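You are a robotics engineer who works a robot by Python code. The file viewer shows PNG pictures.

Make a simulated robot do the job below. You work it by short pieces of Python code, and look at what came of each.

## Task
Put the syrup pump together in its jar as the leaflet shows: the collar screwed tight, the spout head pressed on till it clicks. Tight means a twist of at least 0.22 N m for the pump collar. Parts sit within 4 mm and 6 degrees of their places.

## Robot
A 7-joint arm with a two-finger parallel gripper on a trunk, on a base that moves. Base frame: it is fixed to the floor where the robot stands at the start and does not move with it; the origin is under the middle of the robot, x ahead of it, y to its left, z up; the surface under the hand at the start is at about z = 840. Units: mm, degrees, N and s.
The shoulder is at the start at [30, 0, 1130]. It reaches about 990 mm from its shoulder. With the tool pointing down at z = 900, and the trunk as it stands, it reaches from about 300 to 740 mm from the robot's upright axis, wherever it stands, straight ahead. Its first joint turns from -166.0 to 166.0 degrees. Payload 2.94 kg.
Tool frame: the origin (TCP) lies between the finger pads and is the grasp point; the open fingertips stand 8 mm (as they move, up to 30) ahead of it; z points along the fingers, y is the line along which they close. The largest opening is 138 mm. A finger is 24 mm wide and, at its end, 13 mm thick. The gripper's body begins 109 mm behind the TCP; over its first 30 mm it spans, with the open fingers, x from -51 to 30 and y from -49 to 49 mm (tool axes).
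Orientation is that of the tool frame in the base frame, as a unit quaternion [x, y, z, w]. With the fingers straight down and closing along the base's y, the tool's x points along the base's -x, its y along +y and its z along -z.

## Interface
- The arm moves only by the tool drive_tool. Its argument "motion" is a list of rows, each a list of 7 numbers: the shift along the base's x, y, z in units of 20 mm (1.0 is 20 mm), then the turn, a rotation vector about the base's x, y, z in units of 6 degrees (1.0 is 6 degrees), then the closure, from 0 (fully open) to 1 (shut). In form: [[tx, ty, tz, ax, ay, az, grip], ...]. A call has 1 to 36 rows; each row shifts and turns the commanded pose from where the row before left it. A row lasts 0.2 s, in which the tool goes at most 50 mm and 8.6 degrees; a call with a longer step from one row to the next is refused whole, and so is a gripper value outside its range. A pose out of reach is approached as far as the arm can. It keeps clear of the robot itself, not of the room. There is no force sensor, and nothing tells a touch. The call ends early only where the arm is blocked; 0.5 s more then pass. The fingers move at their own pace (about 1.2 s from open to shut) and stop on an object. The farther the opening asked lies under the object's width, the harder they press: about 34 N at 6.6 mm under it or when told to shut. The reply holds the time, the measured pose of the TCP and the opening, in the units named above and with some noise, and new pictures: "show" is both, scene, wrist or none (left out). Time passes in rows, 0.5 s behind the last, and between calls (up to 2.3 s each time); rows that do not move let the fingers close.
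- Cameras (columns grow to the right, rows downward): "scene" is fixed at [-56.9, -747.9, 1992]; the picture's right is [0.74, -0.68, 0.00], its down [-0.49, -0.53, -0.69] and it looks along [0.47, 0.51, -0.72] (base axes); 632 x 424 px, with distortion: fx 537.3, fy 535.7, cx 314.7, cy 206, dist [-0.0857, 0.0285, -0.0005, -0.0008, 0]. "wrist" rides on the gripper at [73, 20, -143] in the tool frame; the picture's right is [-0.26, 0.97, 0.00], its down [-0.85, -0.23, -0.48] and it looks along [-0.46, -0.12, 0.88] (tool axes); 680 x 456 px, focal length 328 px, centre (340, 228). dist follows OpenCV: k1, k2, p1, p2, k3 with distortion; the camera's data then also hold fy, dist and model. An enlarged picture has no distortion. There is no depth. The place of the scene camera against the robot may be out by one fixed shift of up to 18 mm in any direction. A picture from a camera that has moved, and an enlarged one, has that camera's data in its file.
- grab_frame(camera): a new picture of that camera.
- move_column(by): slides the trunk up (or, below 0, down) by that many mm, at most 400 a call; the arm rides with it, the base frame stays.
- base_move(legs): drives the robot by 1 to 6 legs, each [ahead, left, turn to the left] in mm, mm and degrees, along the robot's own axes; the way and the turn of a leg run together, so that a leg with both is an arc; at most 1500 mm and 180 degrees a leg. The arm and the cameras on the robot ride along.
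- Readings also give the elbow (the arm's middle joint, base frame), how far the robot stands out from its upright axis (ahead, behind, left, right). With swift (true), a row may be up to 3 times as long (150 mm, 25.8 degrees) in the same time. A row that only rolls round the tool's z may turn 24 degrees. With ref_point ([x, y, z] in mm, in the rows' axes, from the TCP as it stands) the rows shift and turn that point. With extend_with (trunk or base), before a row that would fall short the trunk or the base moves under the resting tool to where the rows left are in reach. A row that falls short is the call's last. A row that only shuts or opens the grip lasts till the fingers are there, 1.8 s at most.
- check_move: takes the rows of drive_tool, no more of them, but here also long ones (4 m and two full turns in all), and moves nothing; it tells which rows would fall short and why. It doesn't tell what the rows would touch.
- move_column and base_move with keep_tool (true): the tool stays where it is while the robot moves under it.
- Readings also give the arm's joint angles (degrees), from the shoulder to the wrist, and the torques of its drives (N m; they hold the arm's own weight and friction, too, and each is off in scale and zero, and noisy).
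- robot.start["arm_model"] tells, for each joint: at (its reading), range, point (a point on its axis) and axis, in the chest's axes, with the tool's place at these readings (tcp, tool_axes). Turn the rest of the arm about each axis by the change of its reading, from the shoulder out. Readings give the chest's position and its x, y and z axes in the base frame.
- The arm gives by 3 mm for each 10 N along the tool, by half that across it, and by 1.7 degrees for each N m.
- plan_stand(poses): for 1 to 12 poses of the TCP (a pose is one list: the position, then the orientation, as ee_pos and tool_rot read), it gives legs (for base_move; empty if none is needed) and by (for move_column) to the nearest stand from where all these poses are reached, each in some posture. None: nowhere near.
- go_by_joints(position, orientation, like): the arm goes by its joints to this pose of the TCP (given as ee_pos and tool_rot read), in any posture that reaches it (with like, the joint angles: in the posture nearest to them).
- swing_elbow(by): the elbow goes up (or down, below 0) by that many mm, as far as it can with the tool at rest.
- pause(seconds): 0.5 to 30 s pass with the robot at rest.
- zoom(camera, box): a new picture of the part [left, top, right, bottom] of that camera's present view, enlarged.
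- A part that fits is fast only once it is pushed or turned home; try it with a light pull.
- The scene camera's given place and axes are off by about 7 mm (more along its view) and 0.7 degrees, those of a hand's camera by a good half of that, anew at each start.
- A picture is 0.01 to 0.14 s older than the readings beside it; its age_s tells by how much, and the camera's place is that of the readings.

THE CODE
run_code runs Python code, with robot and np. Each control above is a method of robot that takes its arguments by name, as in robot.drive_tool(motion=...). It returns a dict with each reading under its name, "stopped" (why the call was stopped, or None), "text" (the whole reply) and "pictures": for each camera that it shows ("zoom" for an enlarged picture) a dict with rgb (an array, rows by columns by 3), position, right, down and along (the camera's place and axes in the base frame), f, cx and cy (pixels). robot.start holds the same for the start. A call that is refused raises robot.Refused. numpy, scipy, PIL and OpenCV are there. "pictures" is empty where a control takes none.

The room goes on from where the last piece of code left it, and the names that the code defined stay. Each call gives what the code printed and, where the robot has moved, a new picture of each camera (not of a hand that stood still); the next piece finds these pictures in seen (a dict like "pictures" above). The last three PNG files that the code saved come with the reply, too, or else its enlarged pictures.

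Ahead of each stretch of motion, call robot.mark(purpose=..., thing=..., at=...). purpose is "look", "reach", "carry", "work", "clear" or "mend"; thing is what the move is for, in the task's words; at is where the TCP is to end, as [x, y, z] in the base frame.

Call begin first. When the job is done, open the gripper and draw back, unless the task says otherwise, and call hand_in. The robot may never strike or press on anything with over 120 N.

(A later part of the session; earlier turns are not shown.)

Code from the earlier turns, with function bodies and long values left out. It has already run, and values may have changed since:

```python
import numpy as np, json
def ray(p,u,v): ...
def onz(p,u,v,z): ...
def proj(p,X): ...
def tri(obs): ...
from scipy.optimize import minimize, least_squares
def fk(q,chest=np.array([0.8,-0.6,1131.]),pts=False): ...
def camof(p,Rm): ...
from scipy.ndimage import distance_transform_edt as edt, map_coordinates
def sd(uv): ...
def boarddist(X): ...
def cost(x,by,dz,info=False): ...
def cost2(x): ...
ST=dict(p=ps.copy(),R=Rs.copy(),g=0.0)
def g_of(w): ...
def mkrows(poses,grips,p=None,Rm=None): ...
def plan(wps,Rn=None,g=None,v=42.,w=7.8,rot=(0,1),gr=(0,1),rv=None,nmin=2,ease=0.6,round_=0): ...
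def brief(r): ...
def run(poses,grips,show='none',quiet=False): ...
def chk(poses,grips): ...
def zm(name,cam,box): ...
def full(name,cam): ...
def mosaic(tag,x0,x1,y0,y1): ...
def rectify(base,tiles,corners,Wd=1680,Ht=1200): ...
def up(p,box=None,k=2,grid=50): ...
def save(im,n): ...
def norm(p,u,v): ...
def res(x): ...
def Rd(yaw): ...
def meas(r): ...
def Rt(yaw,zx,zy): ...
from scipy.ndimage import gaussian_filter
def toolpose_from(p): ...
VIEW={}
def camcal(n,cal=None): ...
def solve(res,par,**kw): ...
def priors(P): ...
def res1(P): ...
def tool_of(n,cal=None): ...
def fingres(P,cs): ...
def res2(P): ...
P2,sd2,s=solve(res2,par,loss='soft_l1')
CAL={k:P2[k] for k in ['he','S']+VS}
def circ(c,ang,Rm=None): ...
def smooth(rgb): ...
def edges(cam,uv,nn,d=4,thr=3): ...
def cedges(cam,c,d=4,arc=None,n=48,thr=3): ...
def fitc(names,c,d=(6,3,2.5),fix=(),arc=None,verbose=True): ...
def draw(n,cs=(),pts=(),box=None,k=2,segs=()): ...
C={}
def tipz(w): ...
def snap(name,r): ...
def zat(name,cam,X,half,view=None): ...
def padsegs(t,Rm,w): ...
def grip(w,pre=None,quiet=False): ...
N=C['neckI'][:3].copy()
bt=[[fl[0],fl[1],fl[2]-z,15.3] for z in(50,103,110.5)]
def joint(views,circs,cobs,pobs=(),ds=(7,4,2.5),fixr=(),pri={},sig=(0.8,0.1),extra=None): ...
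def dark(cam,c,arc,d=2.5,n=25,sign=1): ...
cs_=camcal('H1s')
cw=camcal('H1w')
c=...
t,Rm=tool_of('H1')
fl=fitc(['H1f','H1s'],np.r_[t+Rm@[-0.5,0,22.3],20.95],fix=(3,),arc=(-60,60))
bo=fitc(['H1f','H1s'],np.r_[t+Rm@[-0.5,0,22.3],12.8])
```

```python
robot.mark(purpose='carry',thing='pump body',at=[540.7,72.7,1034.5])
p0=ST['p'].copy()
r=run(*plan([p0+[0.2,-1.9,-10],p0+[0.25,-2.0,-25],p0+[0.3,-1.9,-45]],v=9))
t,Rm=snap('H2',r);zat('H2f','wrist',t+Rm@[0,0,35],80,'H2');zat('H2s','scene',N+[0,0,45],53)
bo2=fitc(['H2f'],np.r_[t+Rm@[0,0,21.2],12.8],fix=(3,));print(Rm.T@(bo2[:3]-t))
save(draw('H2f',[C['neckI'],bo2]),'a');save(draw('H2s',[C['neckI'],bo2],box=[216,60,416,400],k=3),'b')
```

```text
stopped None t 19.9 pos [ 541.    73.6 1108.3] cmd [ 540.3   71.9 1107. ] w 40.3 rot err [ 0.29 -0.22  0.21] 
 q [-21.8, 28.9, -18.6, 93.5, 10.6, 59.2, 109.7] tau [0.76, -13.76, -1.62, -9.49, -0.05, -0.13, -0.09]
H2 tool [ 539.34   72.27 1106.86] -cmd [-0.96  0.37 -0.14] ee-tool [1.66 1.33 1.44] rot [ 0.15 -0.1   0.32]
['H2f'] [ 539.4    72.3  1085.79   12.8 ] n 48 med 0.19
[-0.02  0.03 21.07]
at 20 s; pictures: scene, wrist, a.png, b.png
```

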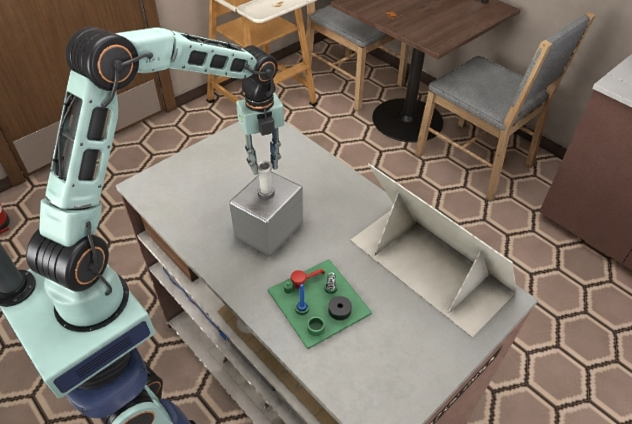

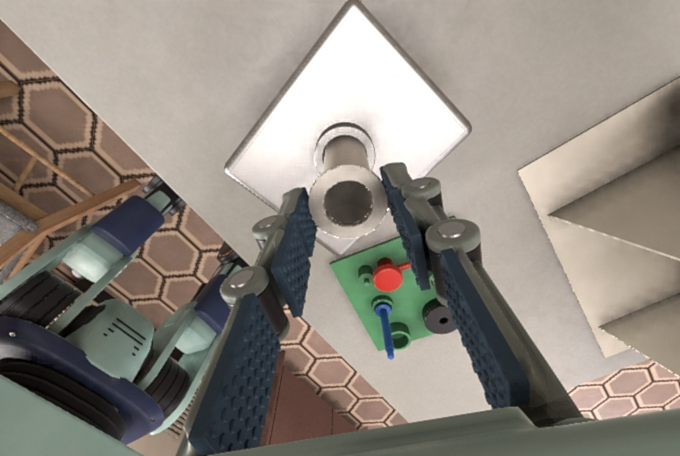

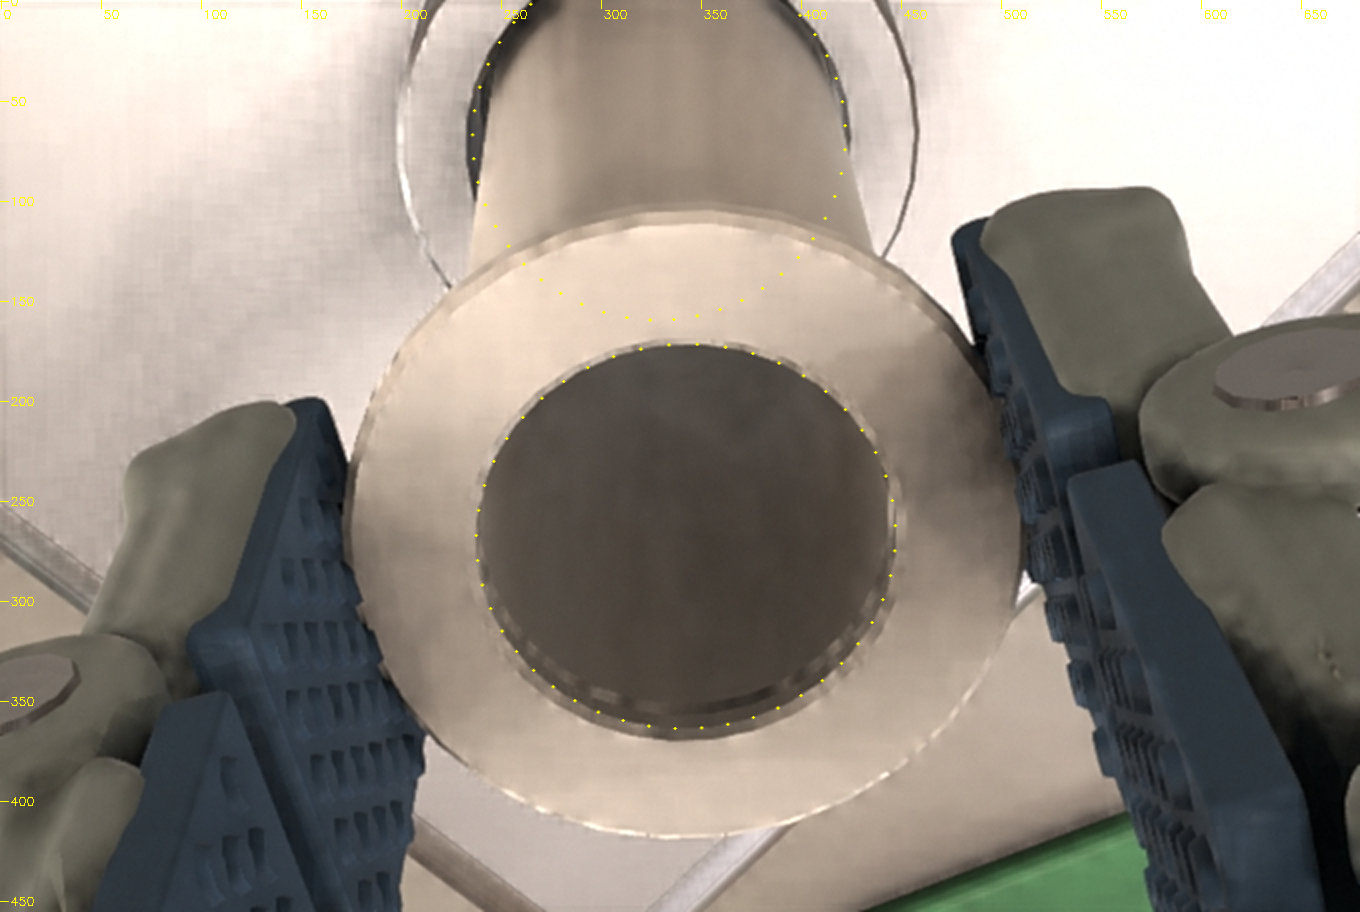

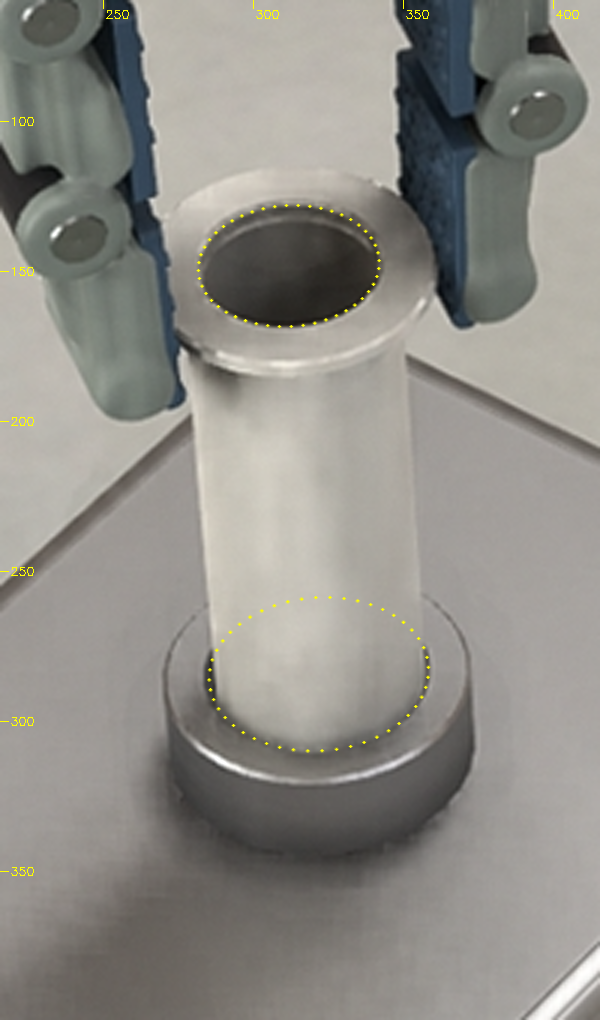

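```python
r=run(*plan([[540.4,72.8,1034.7]],v=16,ease=0.9))
robot.mark(purpose='clear',thing='pump body',at=[540.4,72.8,1034.7])
r=grip(50)
t,Rm=snap('H3',r);zat('H3f','wrist',N,70,'H3');zat('H3s','scene',N,53)
C['seat']=np.r_[N[:2],1006,12.8];C['seatO']=np.r_[N[:2],1006,20.95]
save(draw('H3f',[C['neckO'],C['seat']]),'a');save(draw('H3s',[C['neckO'],C['seat']],box=[216,120,416,300],k=4),'b')
sp,e=tri([(camcal('Z1'),360.5,101.5),(camcal('Mmat'),341.5,183.5)]);print(sp,e)
VIEW['Sm']='S';zat('Sm','scene',[520,-170,870],53)
save(draw('Sm',[np.r_[sp,10.5],[sp[0],sp[1],843,10.5],[sp[0],sp[1],855,16]],pts=[P2['tip']]),'c')
```

```text
stopped None t 21.7 pos [ 539.9   74.  1035.8] cmd [ 540.4   72.8 1034.7] w 40.3 rot err [ 0.23 -0.12  0.21] 
 q [-20.9, 34.6, -17.2, 97.3, 13.0, 49.9, 107.9] tau [0.84, -14.63, -1.51, -8.42, -0.03, 0.0, -0.07]
stopped None t 22.2 pos [ 539.6   73.6 1035.9] cmd [ 540.4   72.8 1034.7] w 49.6 rot err [ 0.29 -0.22  0.21] 
 q [-20.9, 34.5, -17.2, 97.5, 13.0, 49.8, 107.8] tau [0.76, -14.77, -1.62, -8.5, -0.03, 0.05, -0.06]
H3 tool [ 538.2    72.8  1035.54] -cmd [-2.2   0.    0.84] ee-tool [1.4  0.8  0.36] rot [ 0.23 -0.14  0.29]
[ 527.47 -191.31  900.61] [0.5472285635224354, 0.5472285635224707]
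at 22 s; pictures: scene, wrist, a.png, b.png, c.png
```

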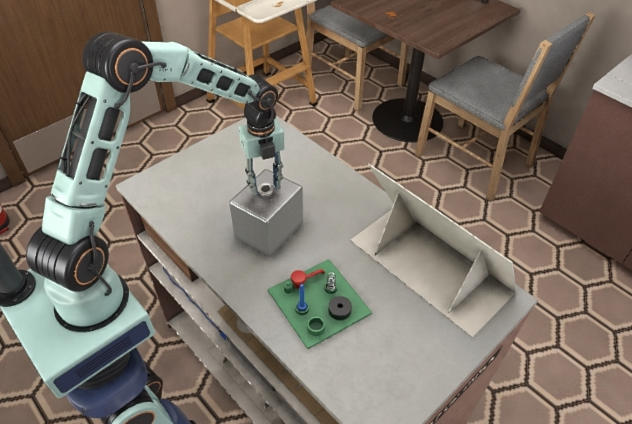

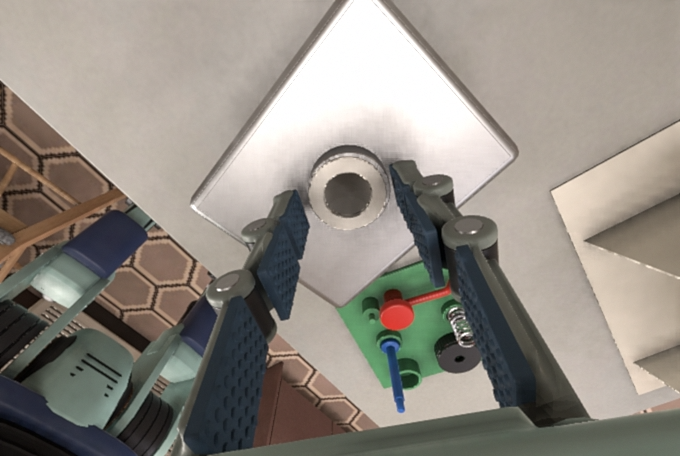

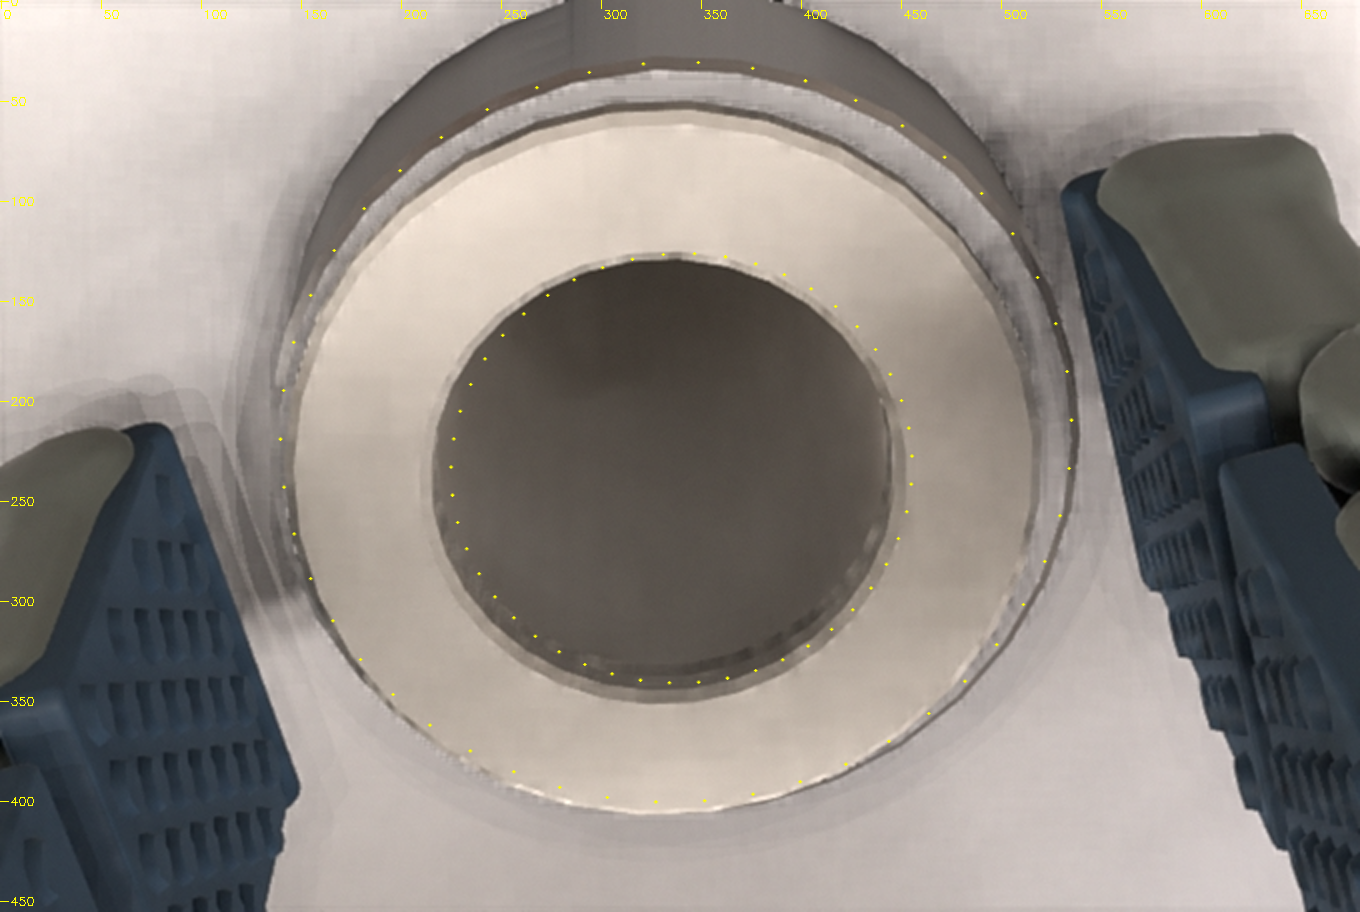

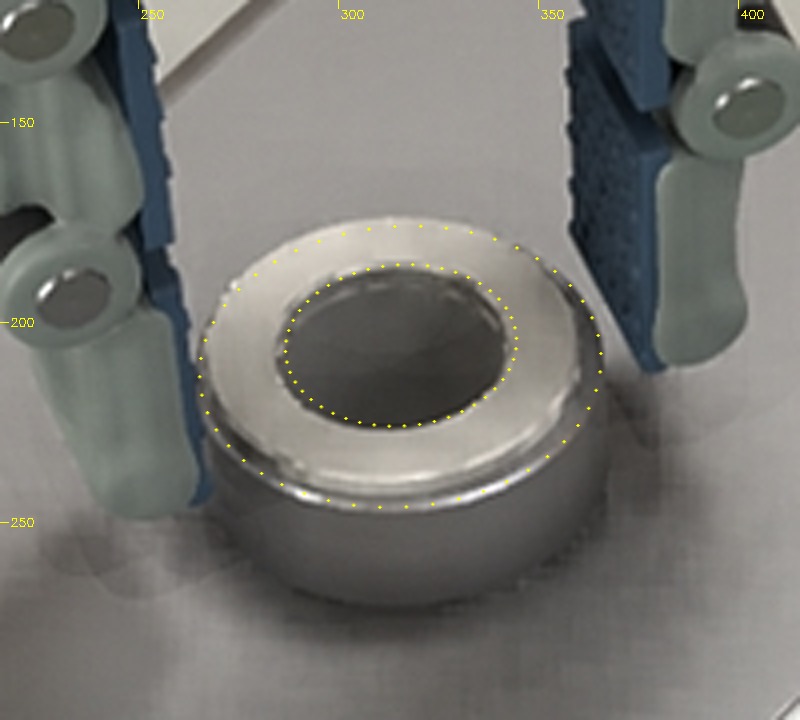

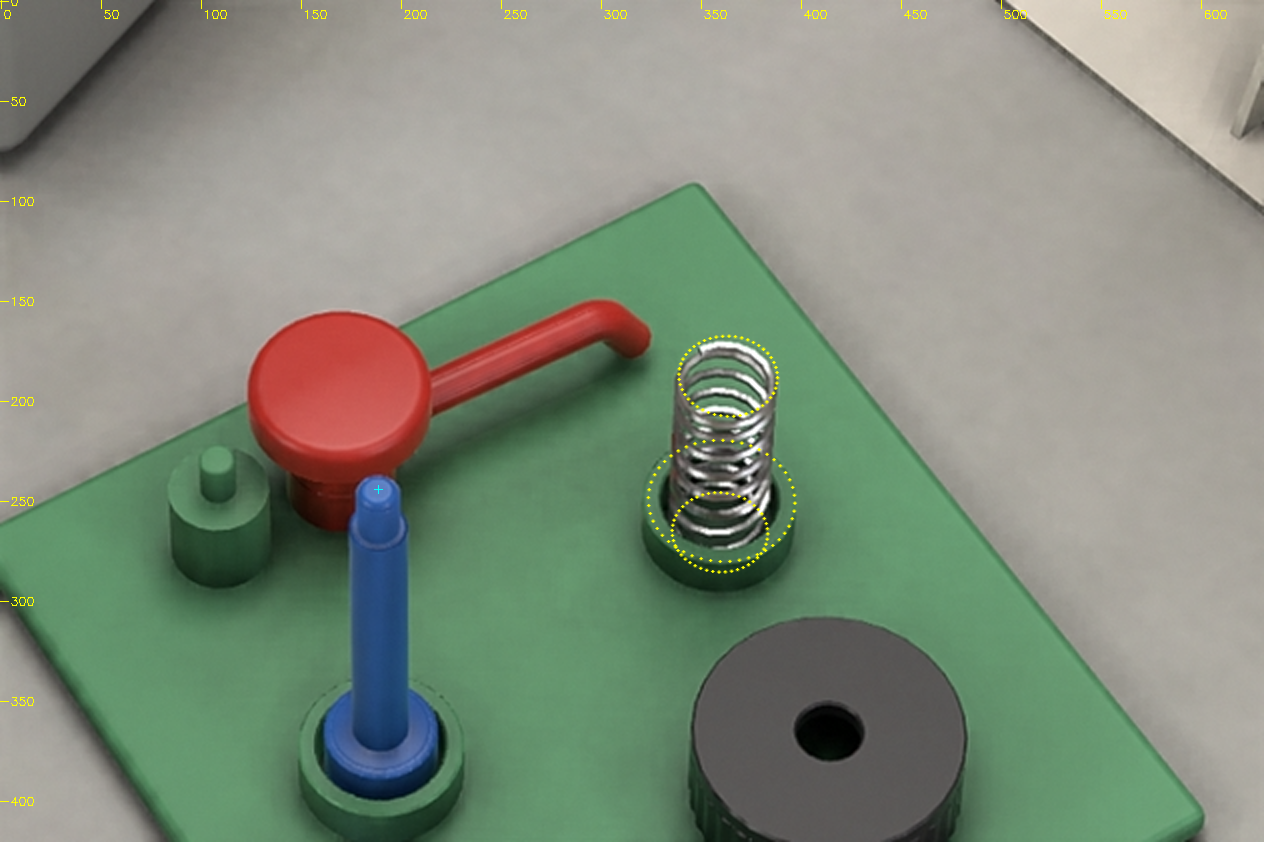

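```python
zat('H3g','wrist',N,95,'H3');zat('H3m','wrist',[480,-190,880],100,'H3')
C['seat'][:2]+=[-.7,.5];C['seatO'][:2]+=[-.7,.5]
joint(['H3'],{'seat':C['seat'],'seatO':C['seatO']},[('H3g','seat',None),('H3s','seat',None),('H3g','seatO',(-70,70)),('H3s','seatO',(120,240)),('H3m','collar',(150,330)),('H3m','hole',None),('H3m','cap',(120,240))],ds=(4,3,2.5),fixr=('seatO',))
C['cupS']=fitc(['Sm','Mm2'],[527,-191,853,16.3],arc=(-100,100),d=(3,2.5))
C['spT']=fitc(['Sm','Mm2'],[527.1,-191.2,898.5,11],arc=(110,250),d=(3,2.5),fix=(3,))
robot.mark(purpose='reach',thing='spring',at=[527.5,-191.3,914])
r=run(*plan([[540,66,1062],[534,-70,1052],[528,-176,985],[527.6,-191,945],[527.6,-191.3,913.5]],g=g_of(38),gr=(0.15,0.7),v=40,ease=0.85))
t,Rm=snap('G3',r)
zat('G3w','wrist',[527,-191,885],75,'G3');zat('G3s','scene',[527,-191,885],53);zat('G3m','wrist',C['collar'][:3],80,'G3')
save(draw('G3w',[C['spT'],C['cupS']],segs=padsegs(t,Rm,r['width'])),'a');save(draw('G3s',[C['spT'],C['cupS']],segs=padsegs(t,Rm,r['width'])),'b')
```

```text
H3 [ 0.56  1.07 -0.38 -0.14 -0.02 -0.15] sd [0.48 0.44 0.72 0.07 0.09 0.05]
seat [ 539.43   74.54 1005.28   12.87] sd [0.21 0.24 0.3  0.06]
seatO [ 539.49   74.65 1005.19   20.95] sd [0.24 0.28 0.34 0.02]
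[('H3g', 'seat', 32, 0.06), ('H3s', 'seat', 32, 0.11), ('H3g', 'seatO', 29, 0.25), ('H3s', 'seatO', 32, 0.11), ('H3m', 'collar', 27, 0.57), ('H3m', 'hole', 32, 0.48), ('H3m', 'cap', 32, 0.13)]
['Sm', 'Mm2'] [ 526.83 -191.54  855.63   16.49] n 96 med 0.22
['Sm', 'Mm2'] [ 527.02 -191.2   897.72   11.  ] n 62 med 0.37
stopped None t 25.6 pos [ 527.6 -190.9  914.7] cmd [ 527.6 -191.3  913.5] w 37.9 rot err [ 0.23 -0.12  0.05] 
 q [9.7, 49.5, -15.9, 94.0, 19.6, 39.2, 74.4] tau [0.44, -16.56, -1.96, -7.05, -0.02, 0.06, -0.02]
G3 tool [ 526.64 -191.74  914.39] -cmd [-0.96 -0.44  0.89] ee-tool [0.96 0.84 0.31] rot [ 0.07 -0.05  0.08]
at 26 s; pictures: scene, wrist, a.png, b.png
```

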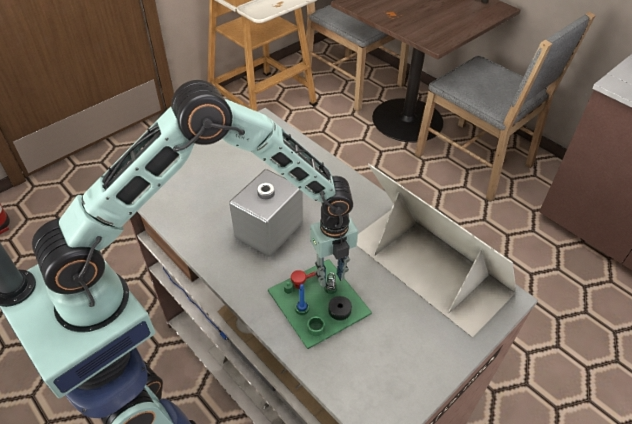

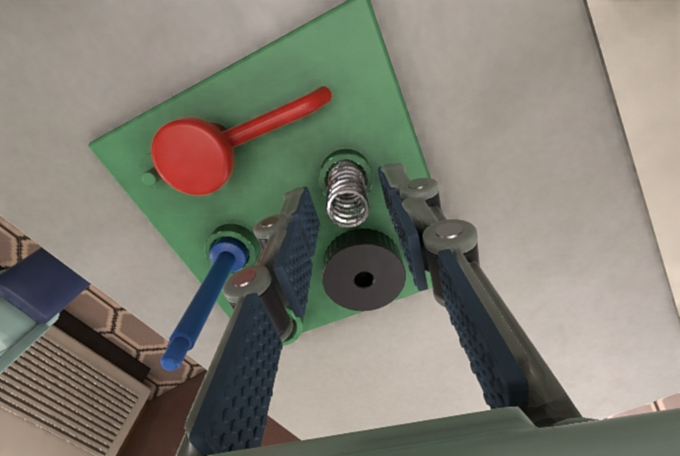

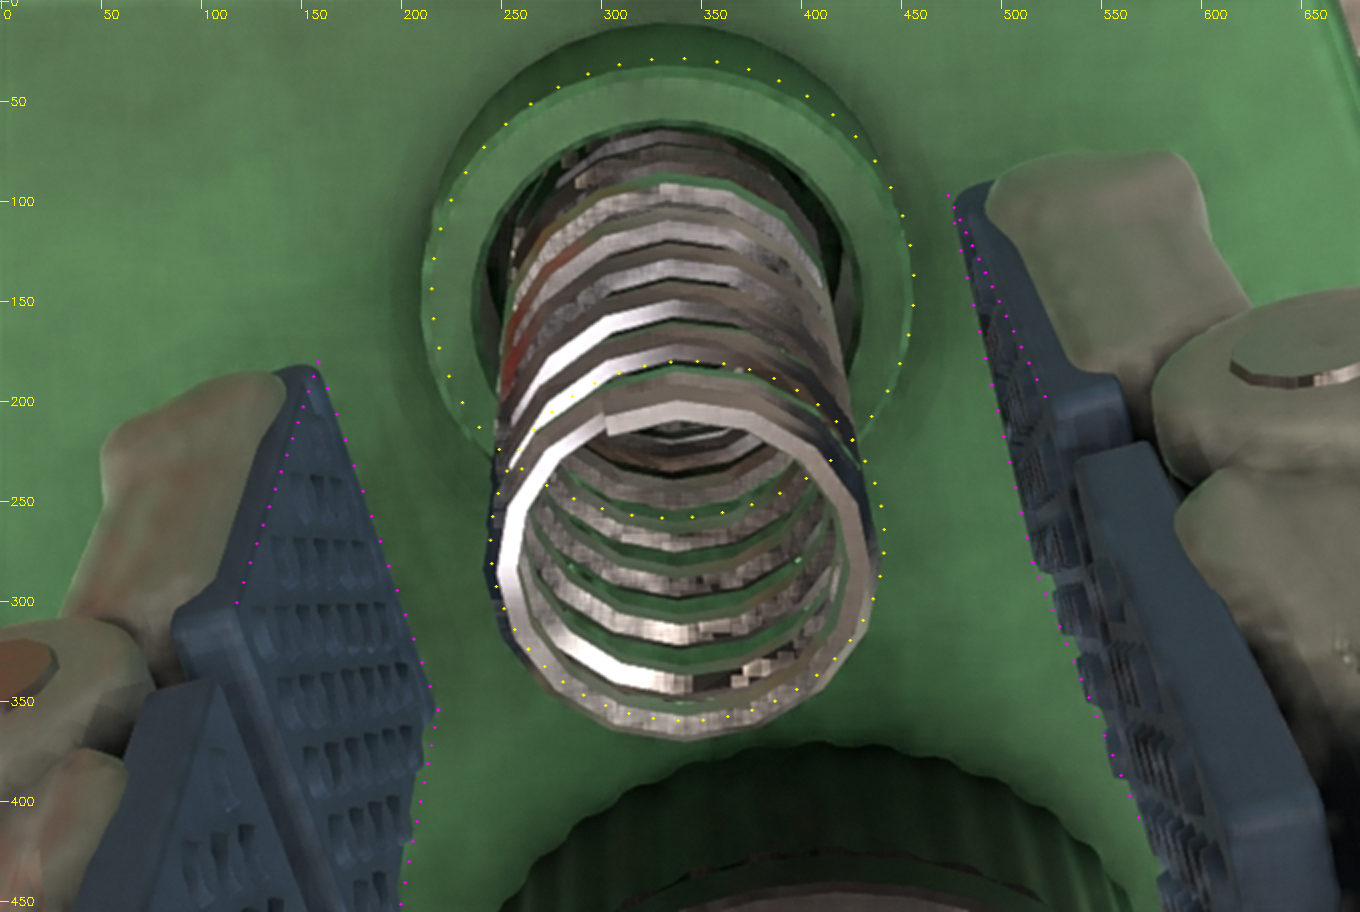

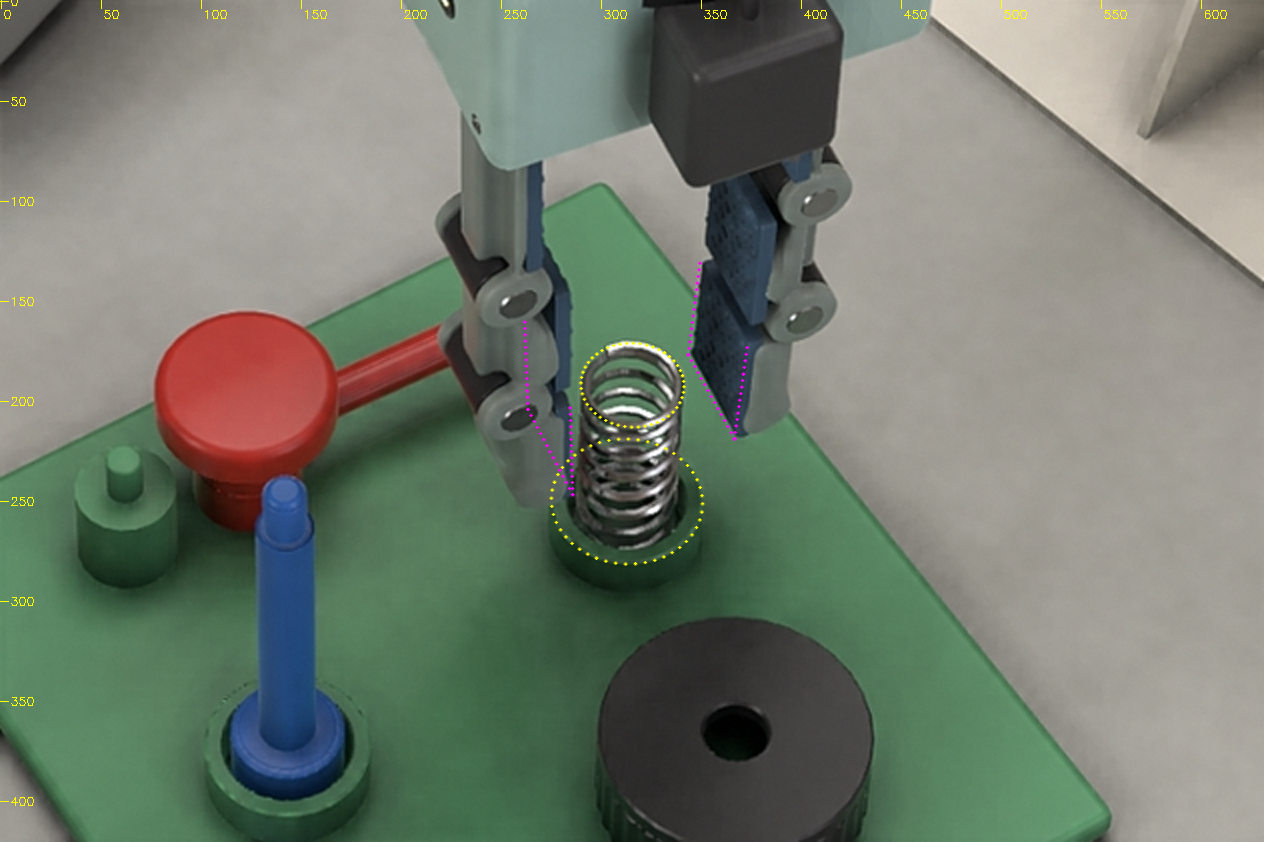

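```python
zm('G3h','wrist',[130,70,345,215]);zm('G3p','wrist',[90,215,330,380]);VIEW['G3h']=VIEW['G3p']='G3'
r=grip(17)
if 18.5<r['width']<23.5:
    robot.mark(purpose='carry',thing='spring',at=[540.4,73.8,1090])
    p0=ST['p'].copy()
    r=run(*plan([p0+[0,0,25],[529,-160,1020],[535,-45,1098],[540,55,1108],[540.4,73.8,1090]],v=38,ease=0.85))
    t,Rm=snap('H4',r)
    zat('H4w','wrist',N+[0,0,30],75,'H4');zat('H4s','scene',N+[0,0,35],53);zat('H4m','wrist',[480,-190,880],100,'H4')
    spb=np.r_[t+Rm@[0,0,71],11];spt=np.r_[t+Rm@[0,0,16],11]
    save(draw('H4w',[C['seat'],C['seatO'],spb,spt]),'a');save(draw('H4s',[C['seat'],spb,spt],box=[236,100,396,320],k=4),'b')
save(draw('G3h',[C['cap']]),'c')
```

```text
stopped None t 26.7 pos [ 527.6 -190.9  914.8] cmd [ 527.6 -191.3  913.5] w 22.3 rot err [ 0.23 -0.12  0.05] 
 q [9.6, 49.5, -15.9, 94.0, 19.6, 39.2, 74.4] tau [0.75, -16.4, -1.93, -7.23, -0.03, -0.01, -0.06]
stopped None t 30.4 pos [ 540.3   73.7 1091.8] cmd [ 540.4   73.8 1090. ] w 22.3 rot err [ 0.23 -0.12  0.05] 
 q [-22.4, 30.2, -19.1, 94.5, 11.5, 57.1, 109.4] tau [1.13, -14.12, -1.34, -8.8, 0.05, -0.14, -0.13]
H4 tool [ 539.83   72.89 1090.42] -cmd [-0.57 -0.91  0.42] ee-tool [0.47 0.81 1.38] rot [ 0.06 -0.16 -0.  ]
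at 30 s; pictures: scene, wrist, a.png, b.png, c.png
```

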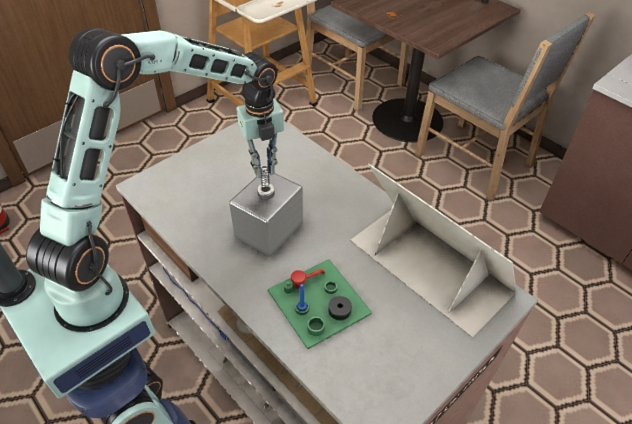

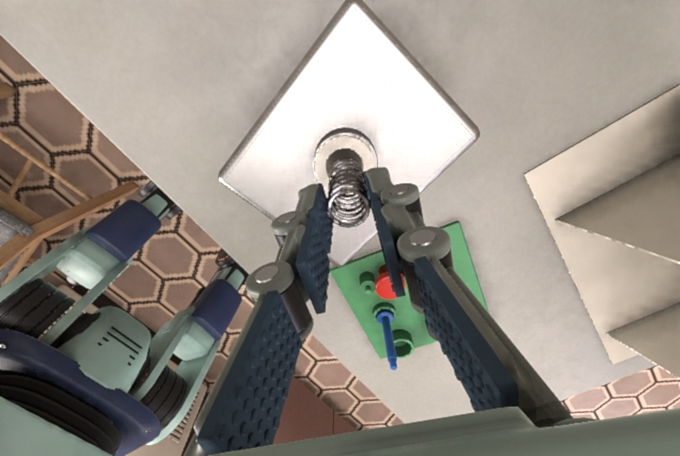

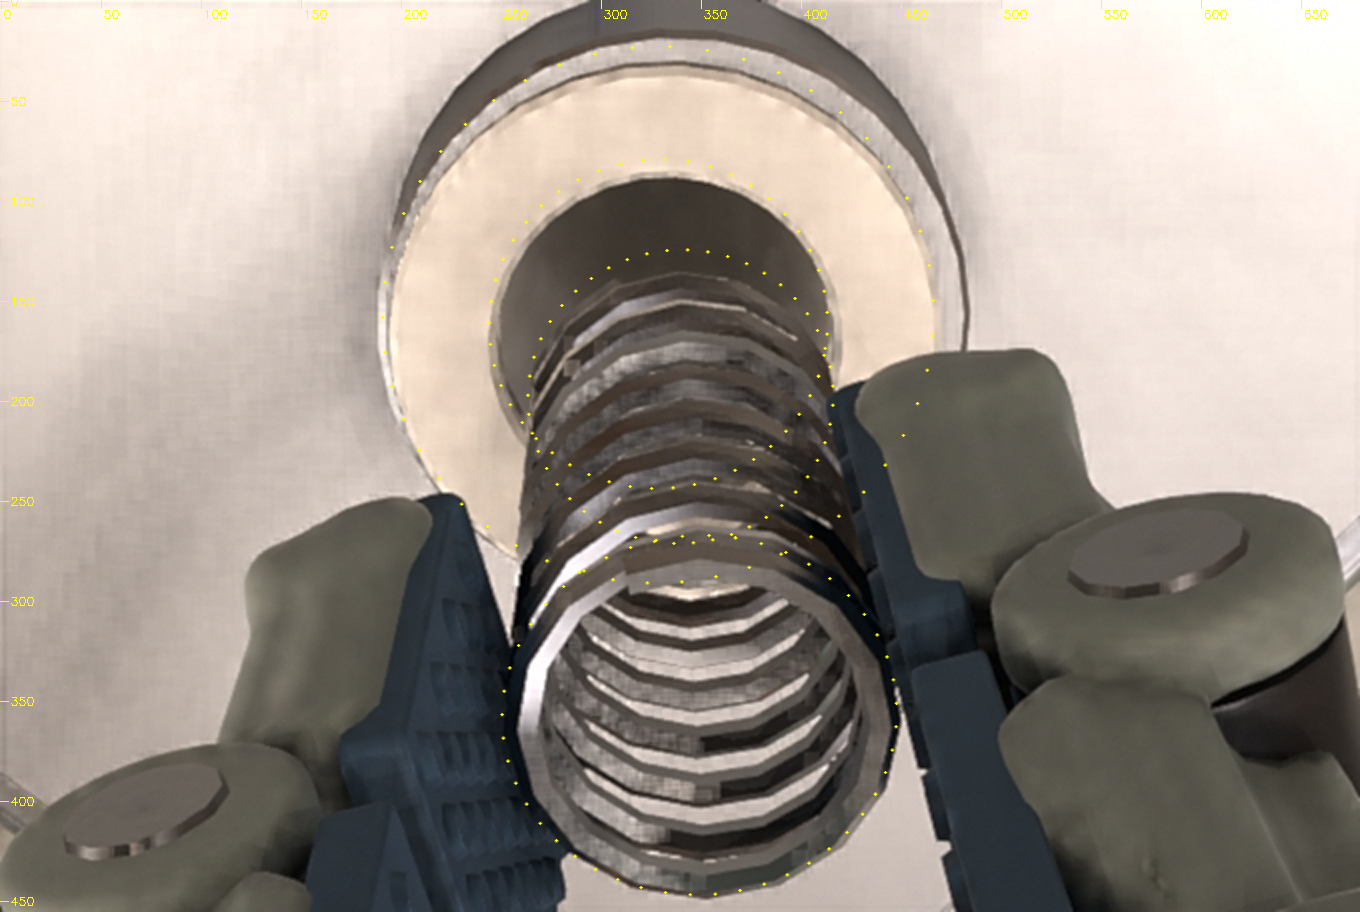

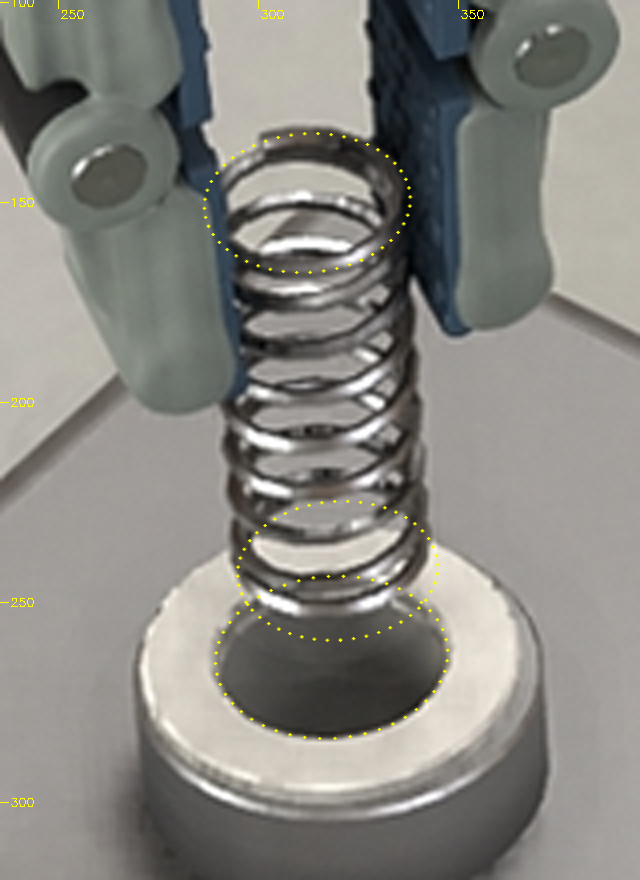

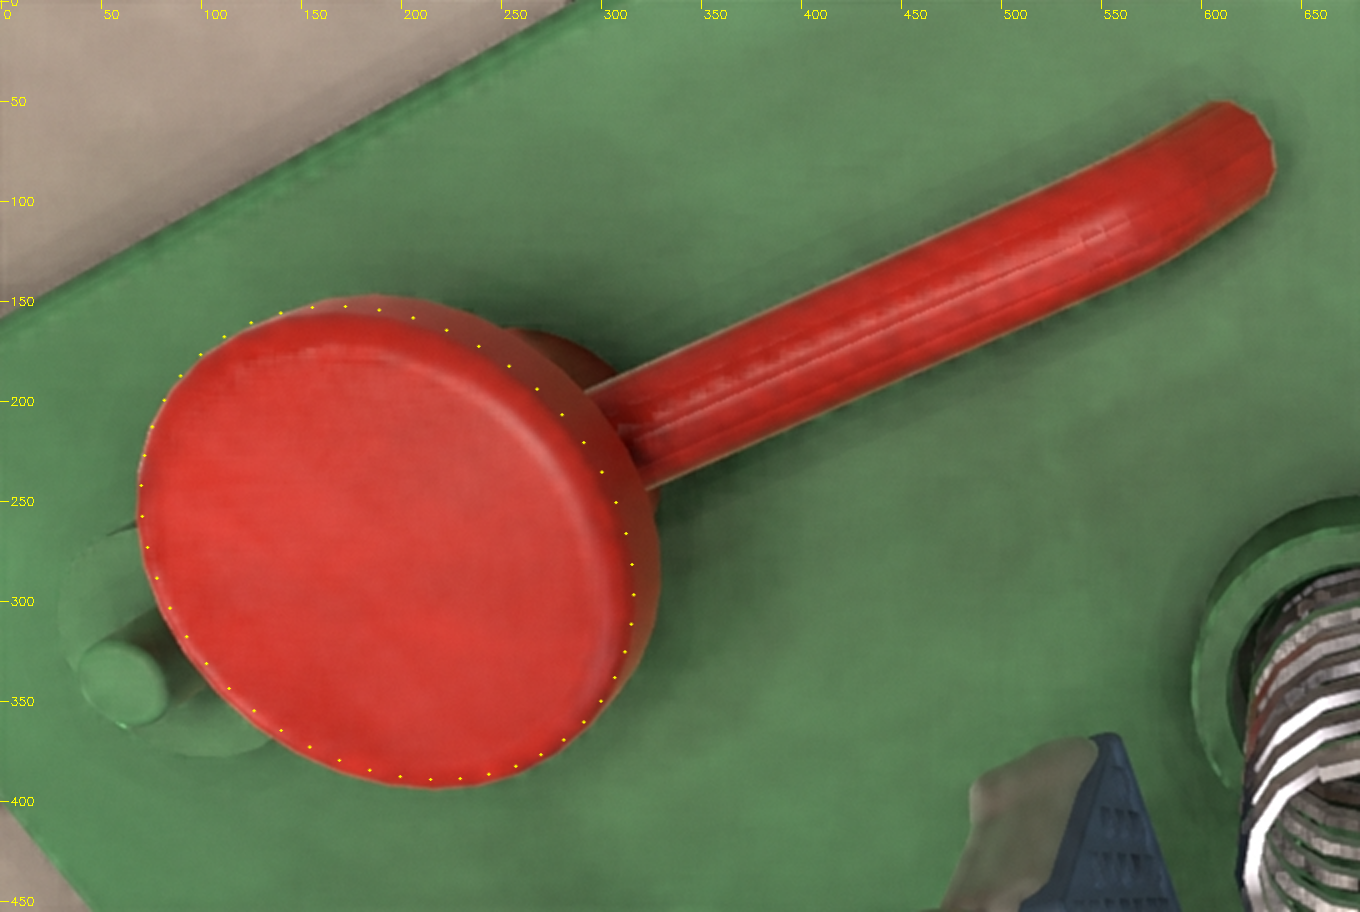

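```python
joint(['H4'],{},[('H4w','seat',(-80,80)),('H4w','seatO',(-70,70)),('H4m','cap',(120,200))],ds=(9,4,2.5))
t,Rm=tool_of('H4');print(t,t-ST['p'])
p0=ST['p'].copy()
robot.mark(purpose='carry',thing='spring',at=[540.2,74.8,1036.8])
r=run(*plan([p0+[-0.2,1.0,-9],[540.2,74.8,1036.8]],v=10))
t,Rm=snap('H5',r);zat('H5w','wrist',N+[0,0,10],75,'H5');zat('H5s','scene',N+[0,0,15],53)
save(draw('H5w',[C['seat'],np.r_[t+Rm@[0,0,16],11]]),'a');save(draw('H5s',[C['seat']],box=[236,100,396,320],k=4),'b')
```

```text
H4 [ 0.89  0.78 -0.18 -0.04  0.04 -0.22] sd [0.38 0.22 0.65 0.08 0.12 0.11]
[('H4w', 'seat', 23, 0.49), ('H4w', 'seatO', 19, 1.03), ('H4m', 'cap', 32, 0.08)]
[ 540.37   73.73 1090.31] [-0.03 -0.07  0.31]
stopped None t 32.2 pos [ 540.4   74.6 1036.8] cmd [ 540.2   74.8 1036.8] w 22.3 rot err [ 0.23 -0.12  0.05] 
 q [-20.5, 34.4, -16.4, 97.1, 12.1, 50.0, 109.0] tau [0.75, -15.1, -1.48, -8.25, -0.02, -0.04, -0.07]
H5 tool [ 540.11   75.21 1038.09] -cmd [-0.09  0.41  1.29] ee-tool [ 0.29 -0.61 -1.29] rot [ 0.14 -0.08 -0.02]
at 32 s; pictures: scene, wrist, a.png, b.png
```

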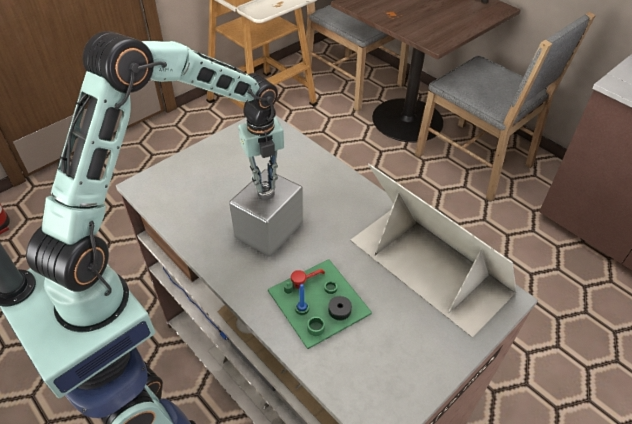

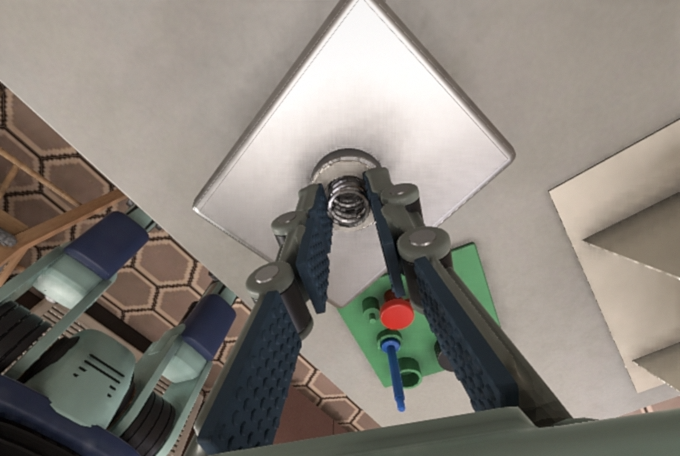

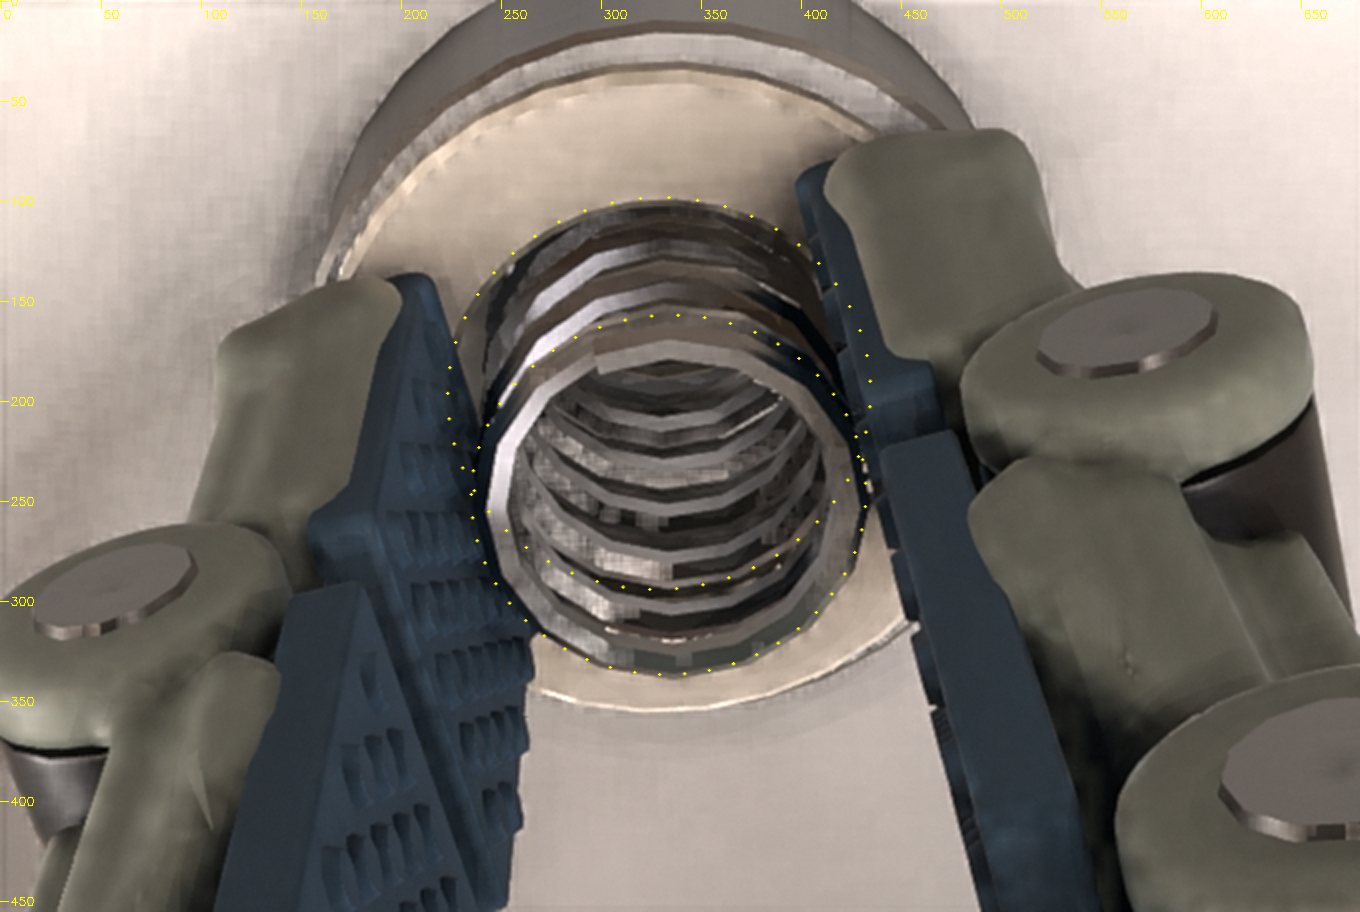

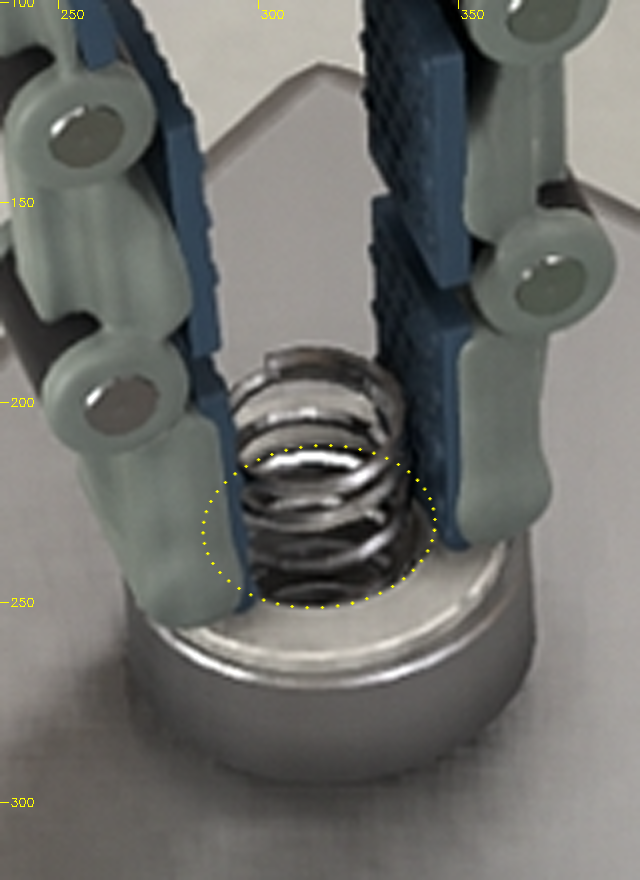

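```python
robot.mark(purpose='clear',thing='spring',at=[540.2,74.8,1036.8])
r=grip(30)
t,Rm=snap('H6',r);zat('H6w','wrist',N+[0,0,5],75,'H6');zat('H6s','scene',N+[0,0,15],53)
joint(['G3'],{},[('G3m','collar',(120,240)),('G3m','hole',None),('G3w','cupS',(-80,80)),('G3h','cap',(120,240))],ds=(7,4,2.5))
x,y=P2['tip'][:2]
pis=[[x,y,948.4,3],[x,y,946.5,4.5],[x,y,934,6],[x,y,860,6],[x,y,860,12],[x,y,855.5,17.5]]
a=draw('H6w',[C['seat']],k=1);b=draw('H6s',[C['seat']],box=[202,110,430,338],k=2)
save(np.hstack([a,b]),'a');save(draw('G3p',pis),'b');save(draw('Sm',pis,box=[130,225,250,420],k=5),'c')
```

```text
stopped None t 32.8 pos [ 540.1   74.6 1037.2] cmd [ 540.2   74.8 1036.8] w 29.7 rot err [ 0.2  -0.28  0.05] 
 q [-20.5, 34.3, -16.4, 97.2, 12.1, 50.0, 109.0] tau [0.68, -14.48, -1.47, -8.36, -0.03, 0.06, -0.04]
H6 tool [ 539.9    75.22 1038.36] -cmd [-0.3   0.42  1.56] ee-tool [ 0.2  -0.62 -1.16] rot [ 0.14 -0.12 -0.02]
G3 [ 0.5   0.37 -0.09 -0.12 -0.11 -0.14] sd [0.58 0.3  0.28 0.08 0.17 0.06]
[('G3m', 'collar', 32, 0.31), ('G3m', 'hole', 24, 0.97), ('G3w', 'cupS', 27, 0.44), ('G3h', 'cap', 32, 0.3)]
at 33 s; pictures: scene, wrist, a.png, b.png, c.png
```

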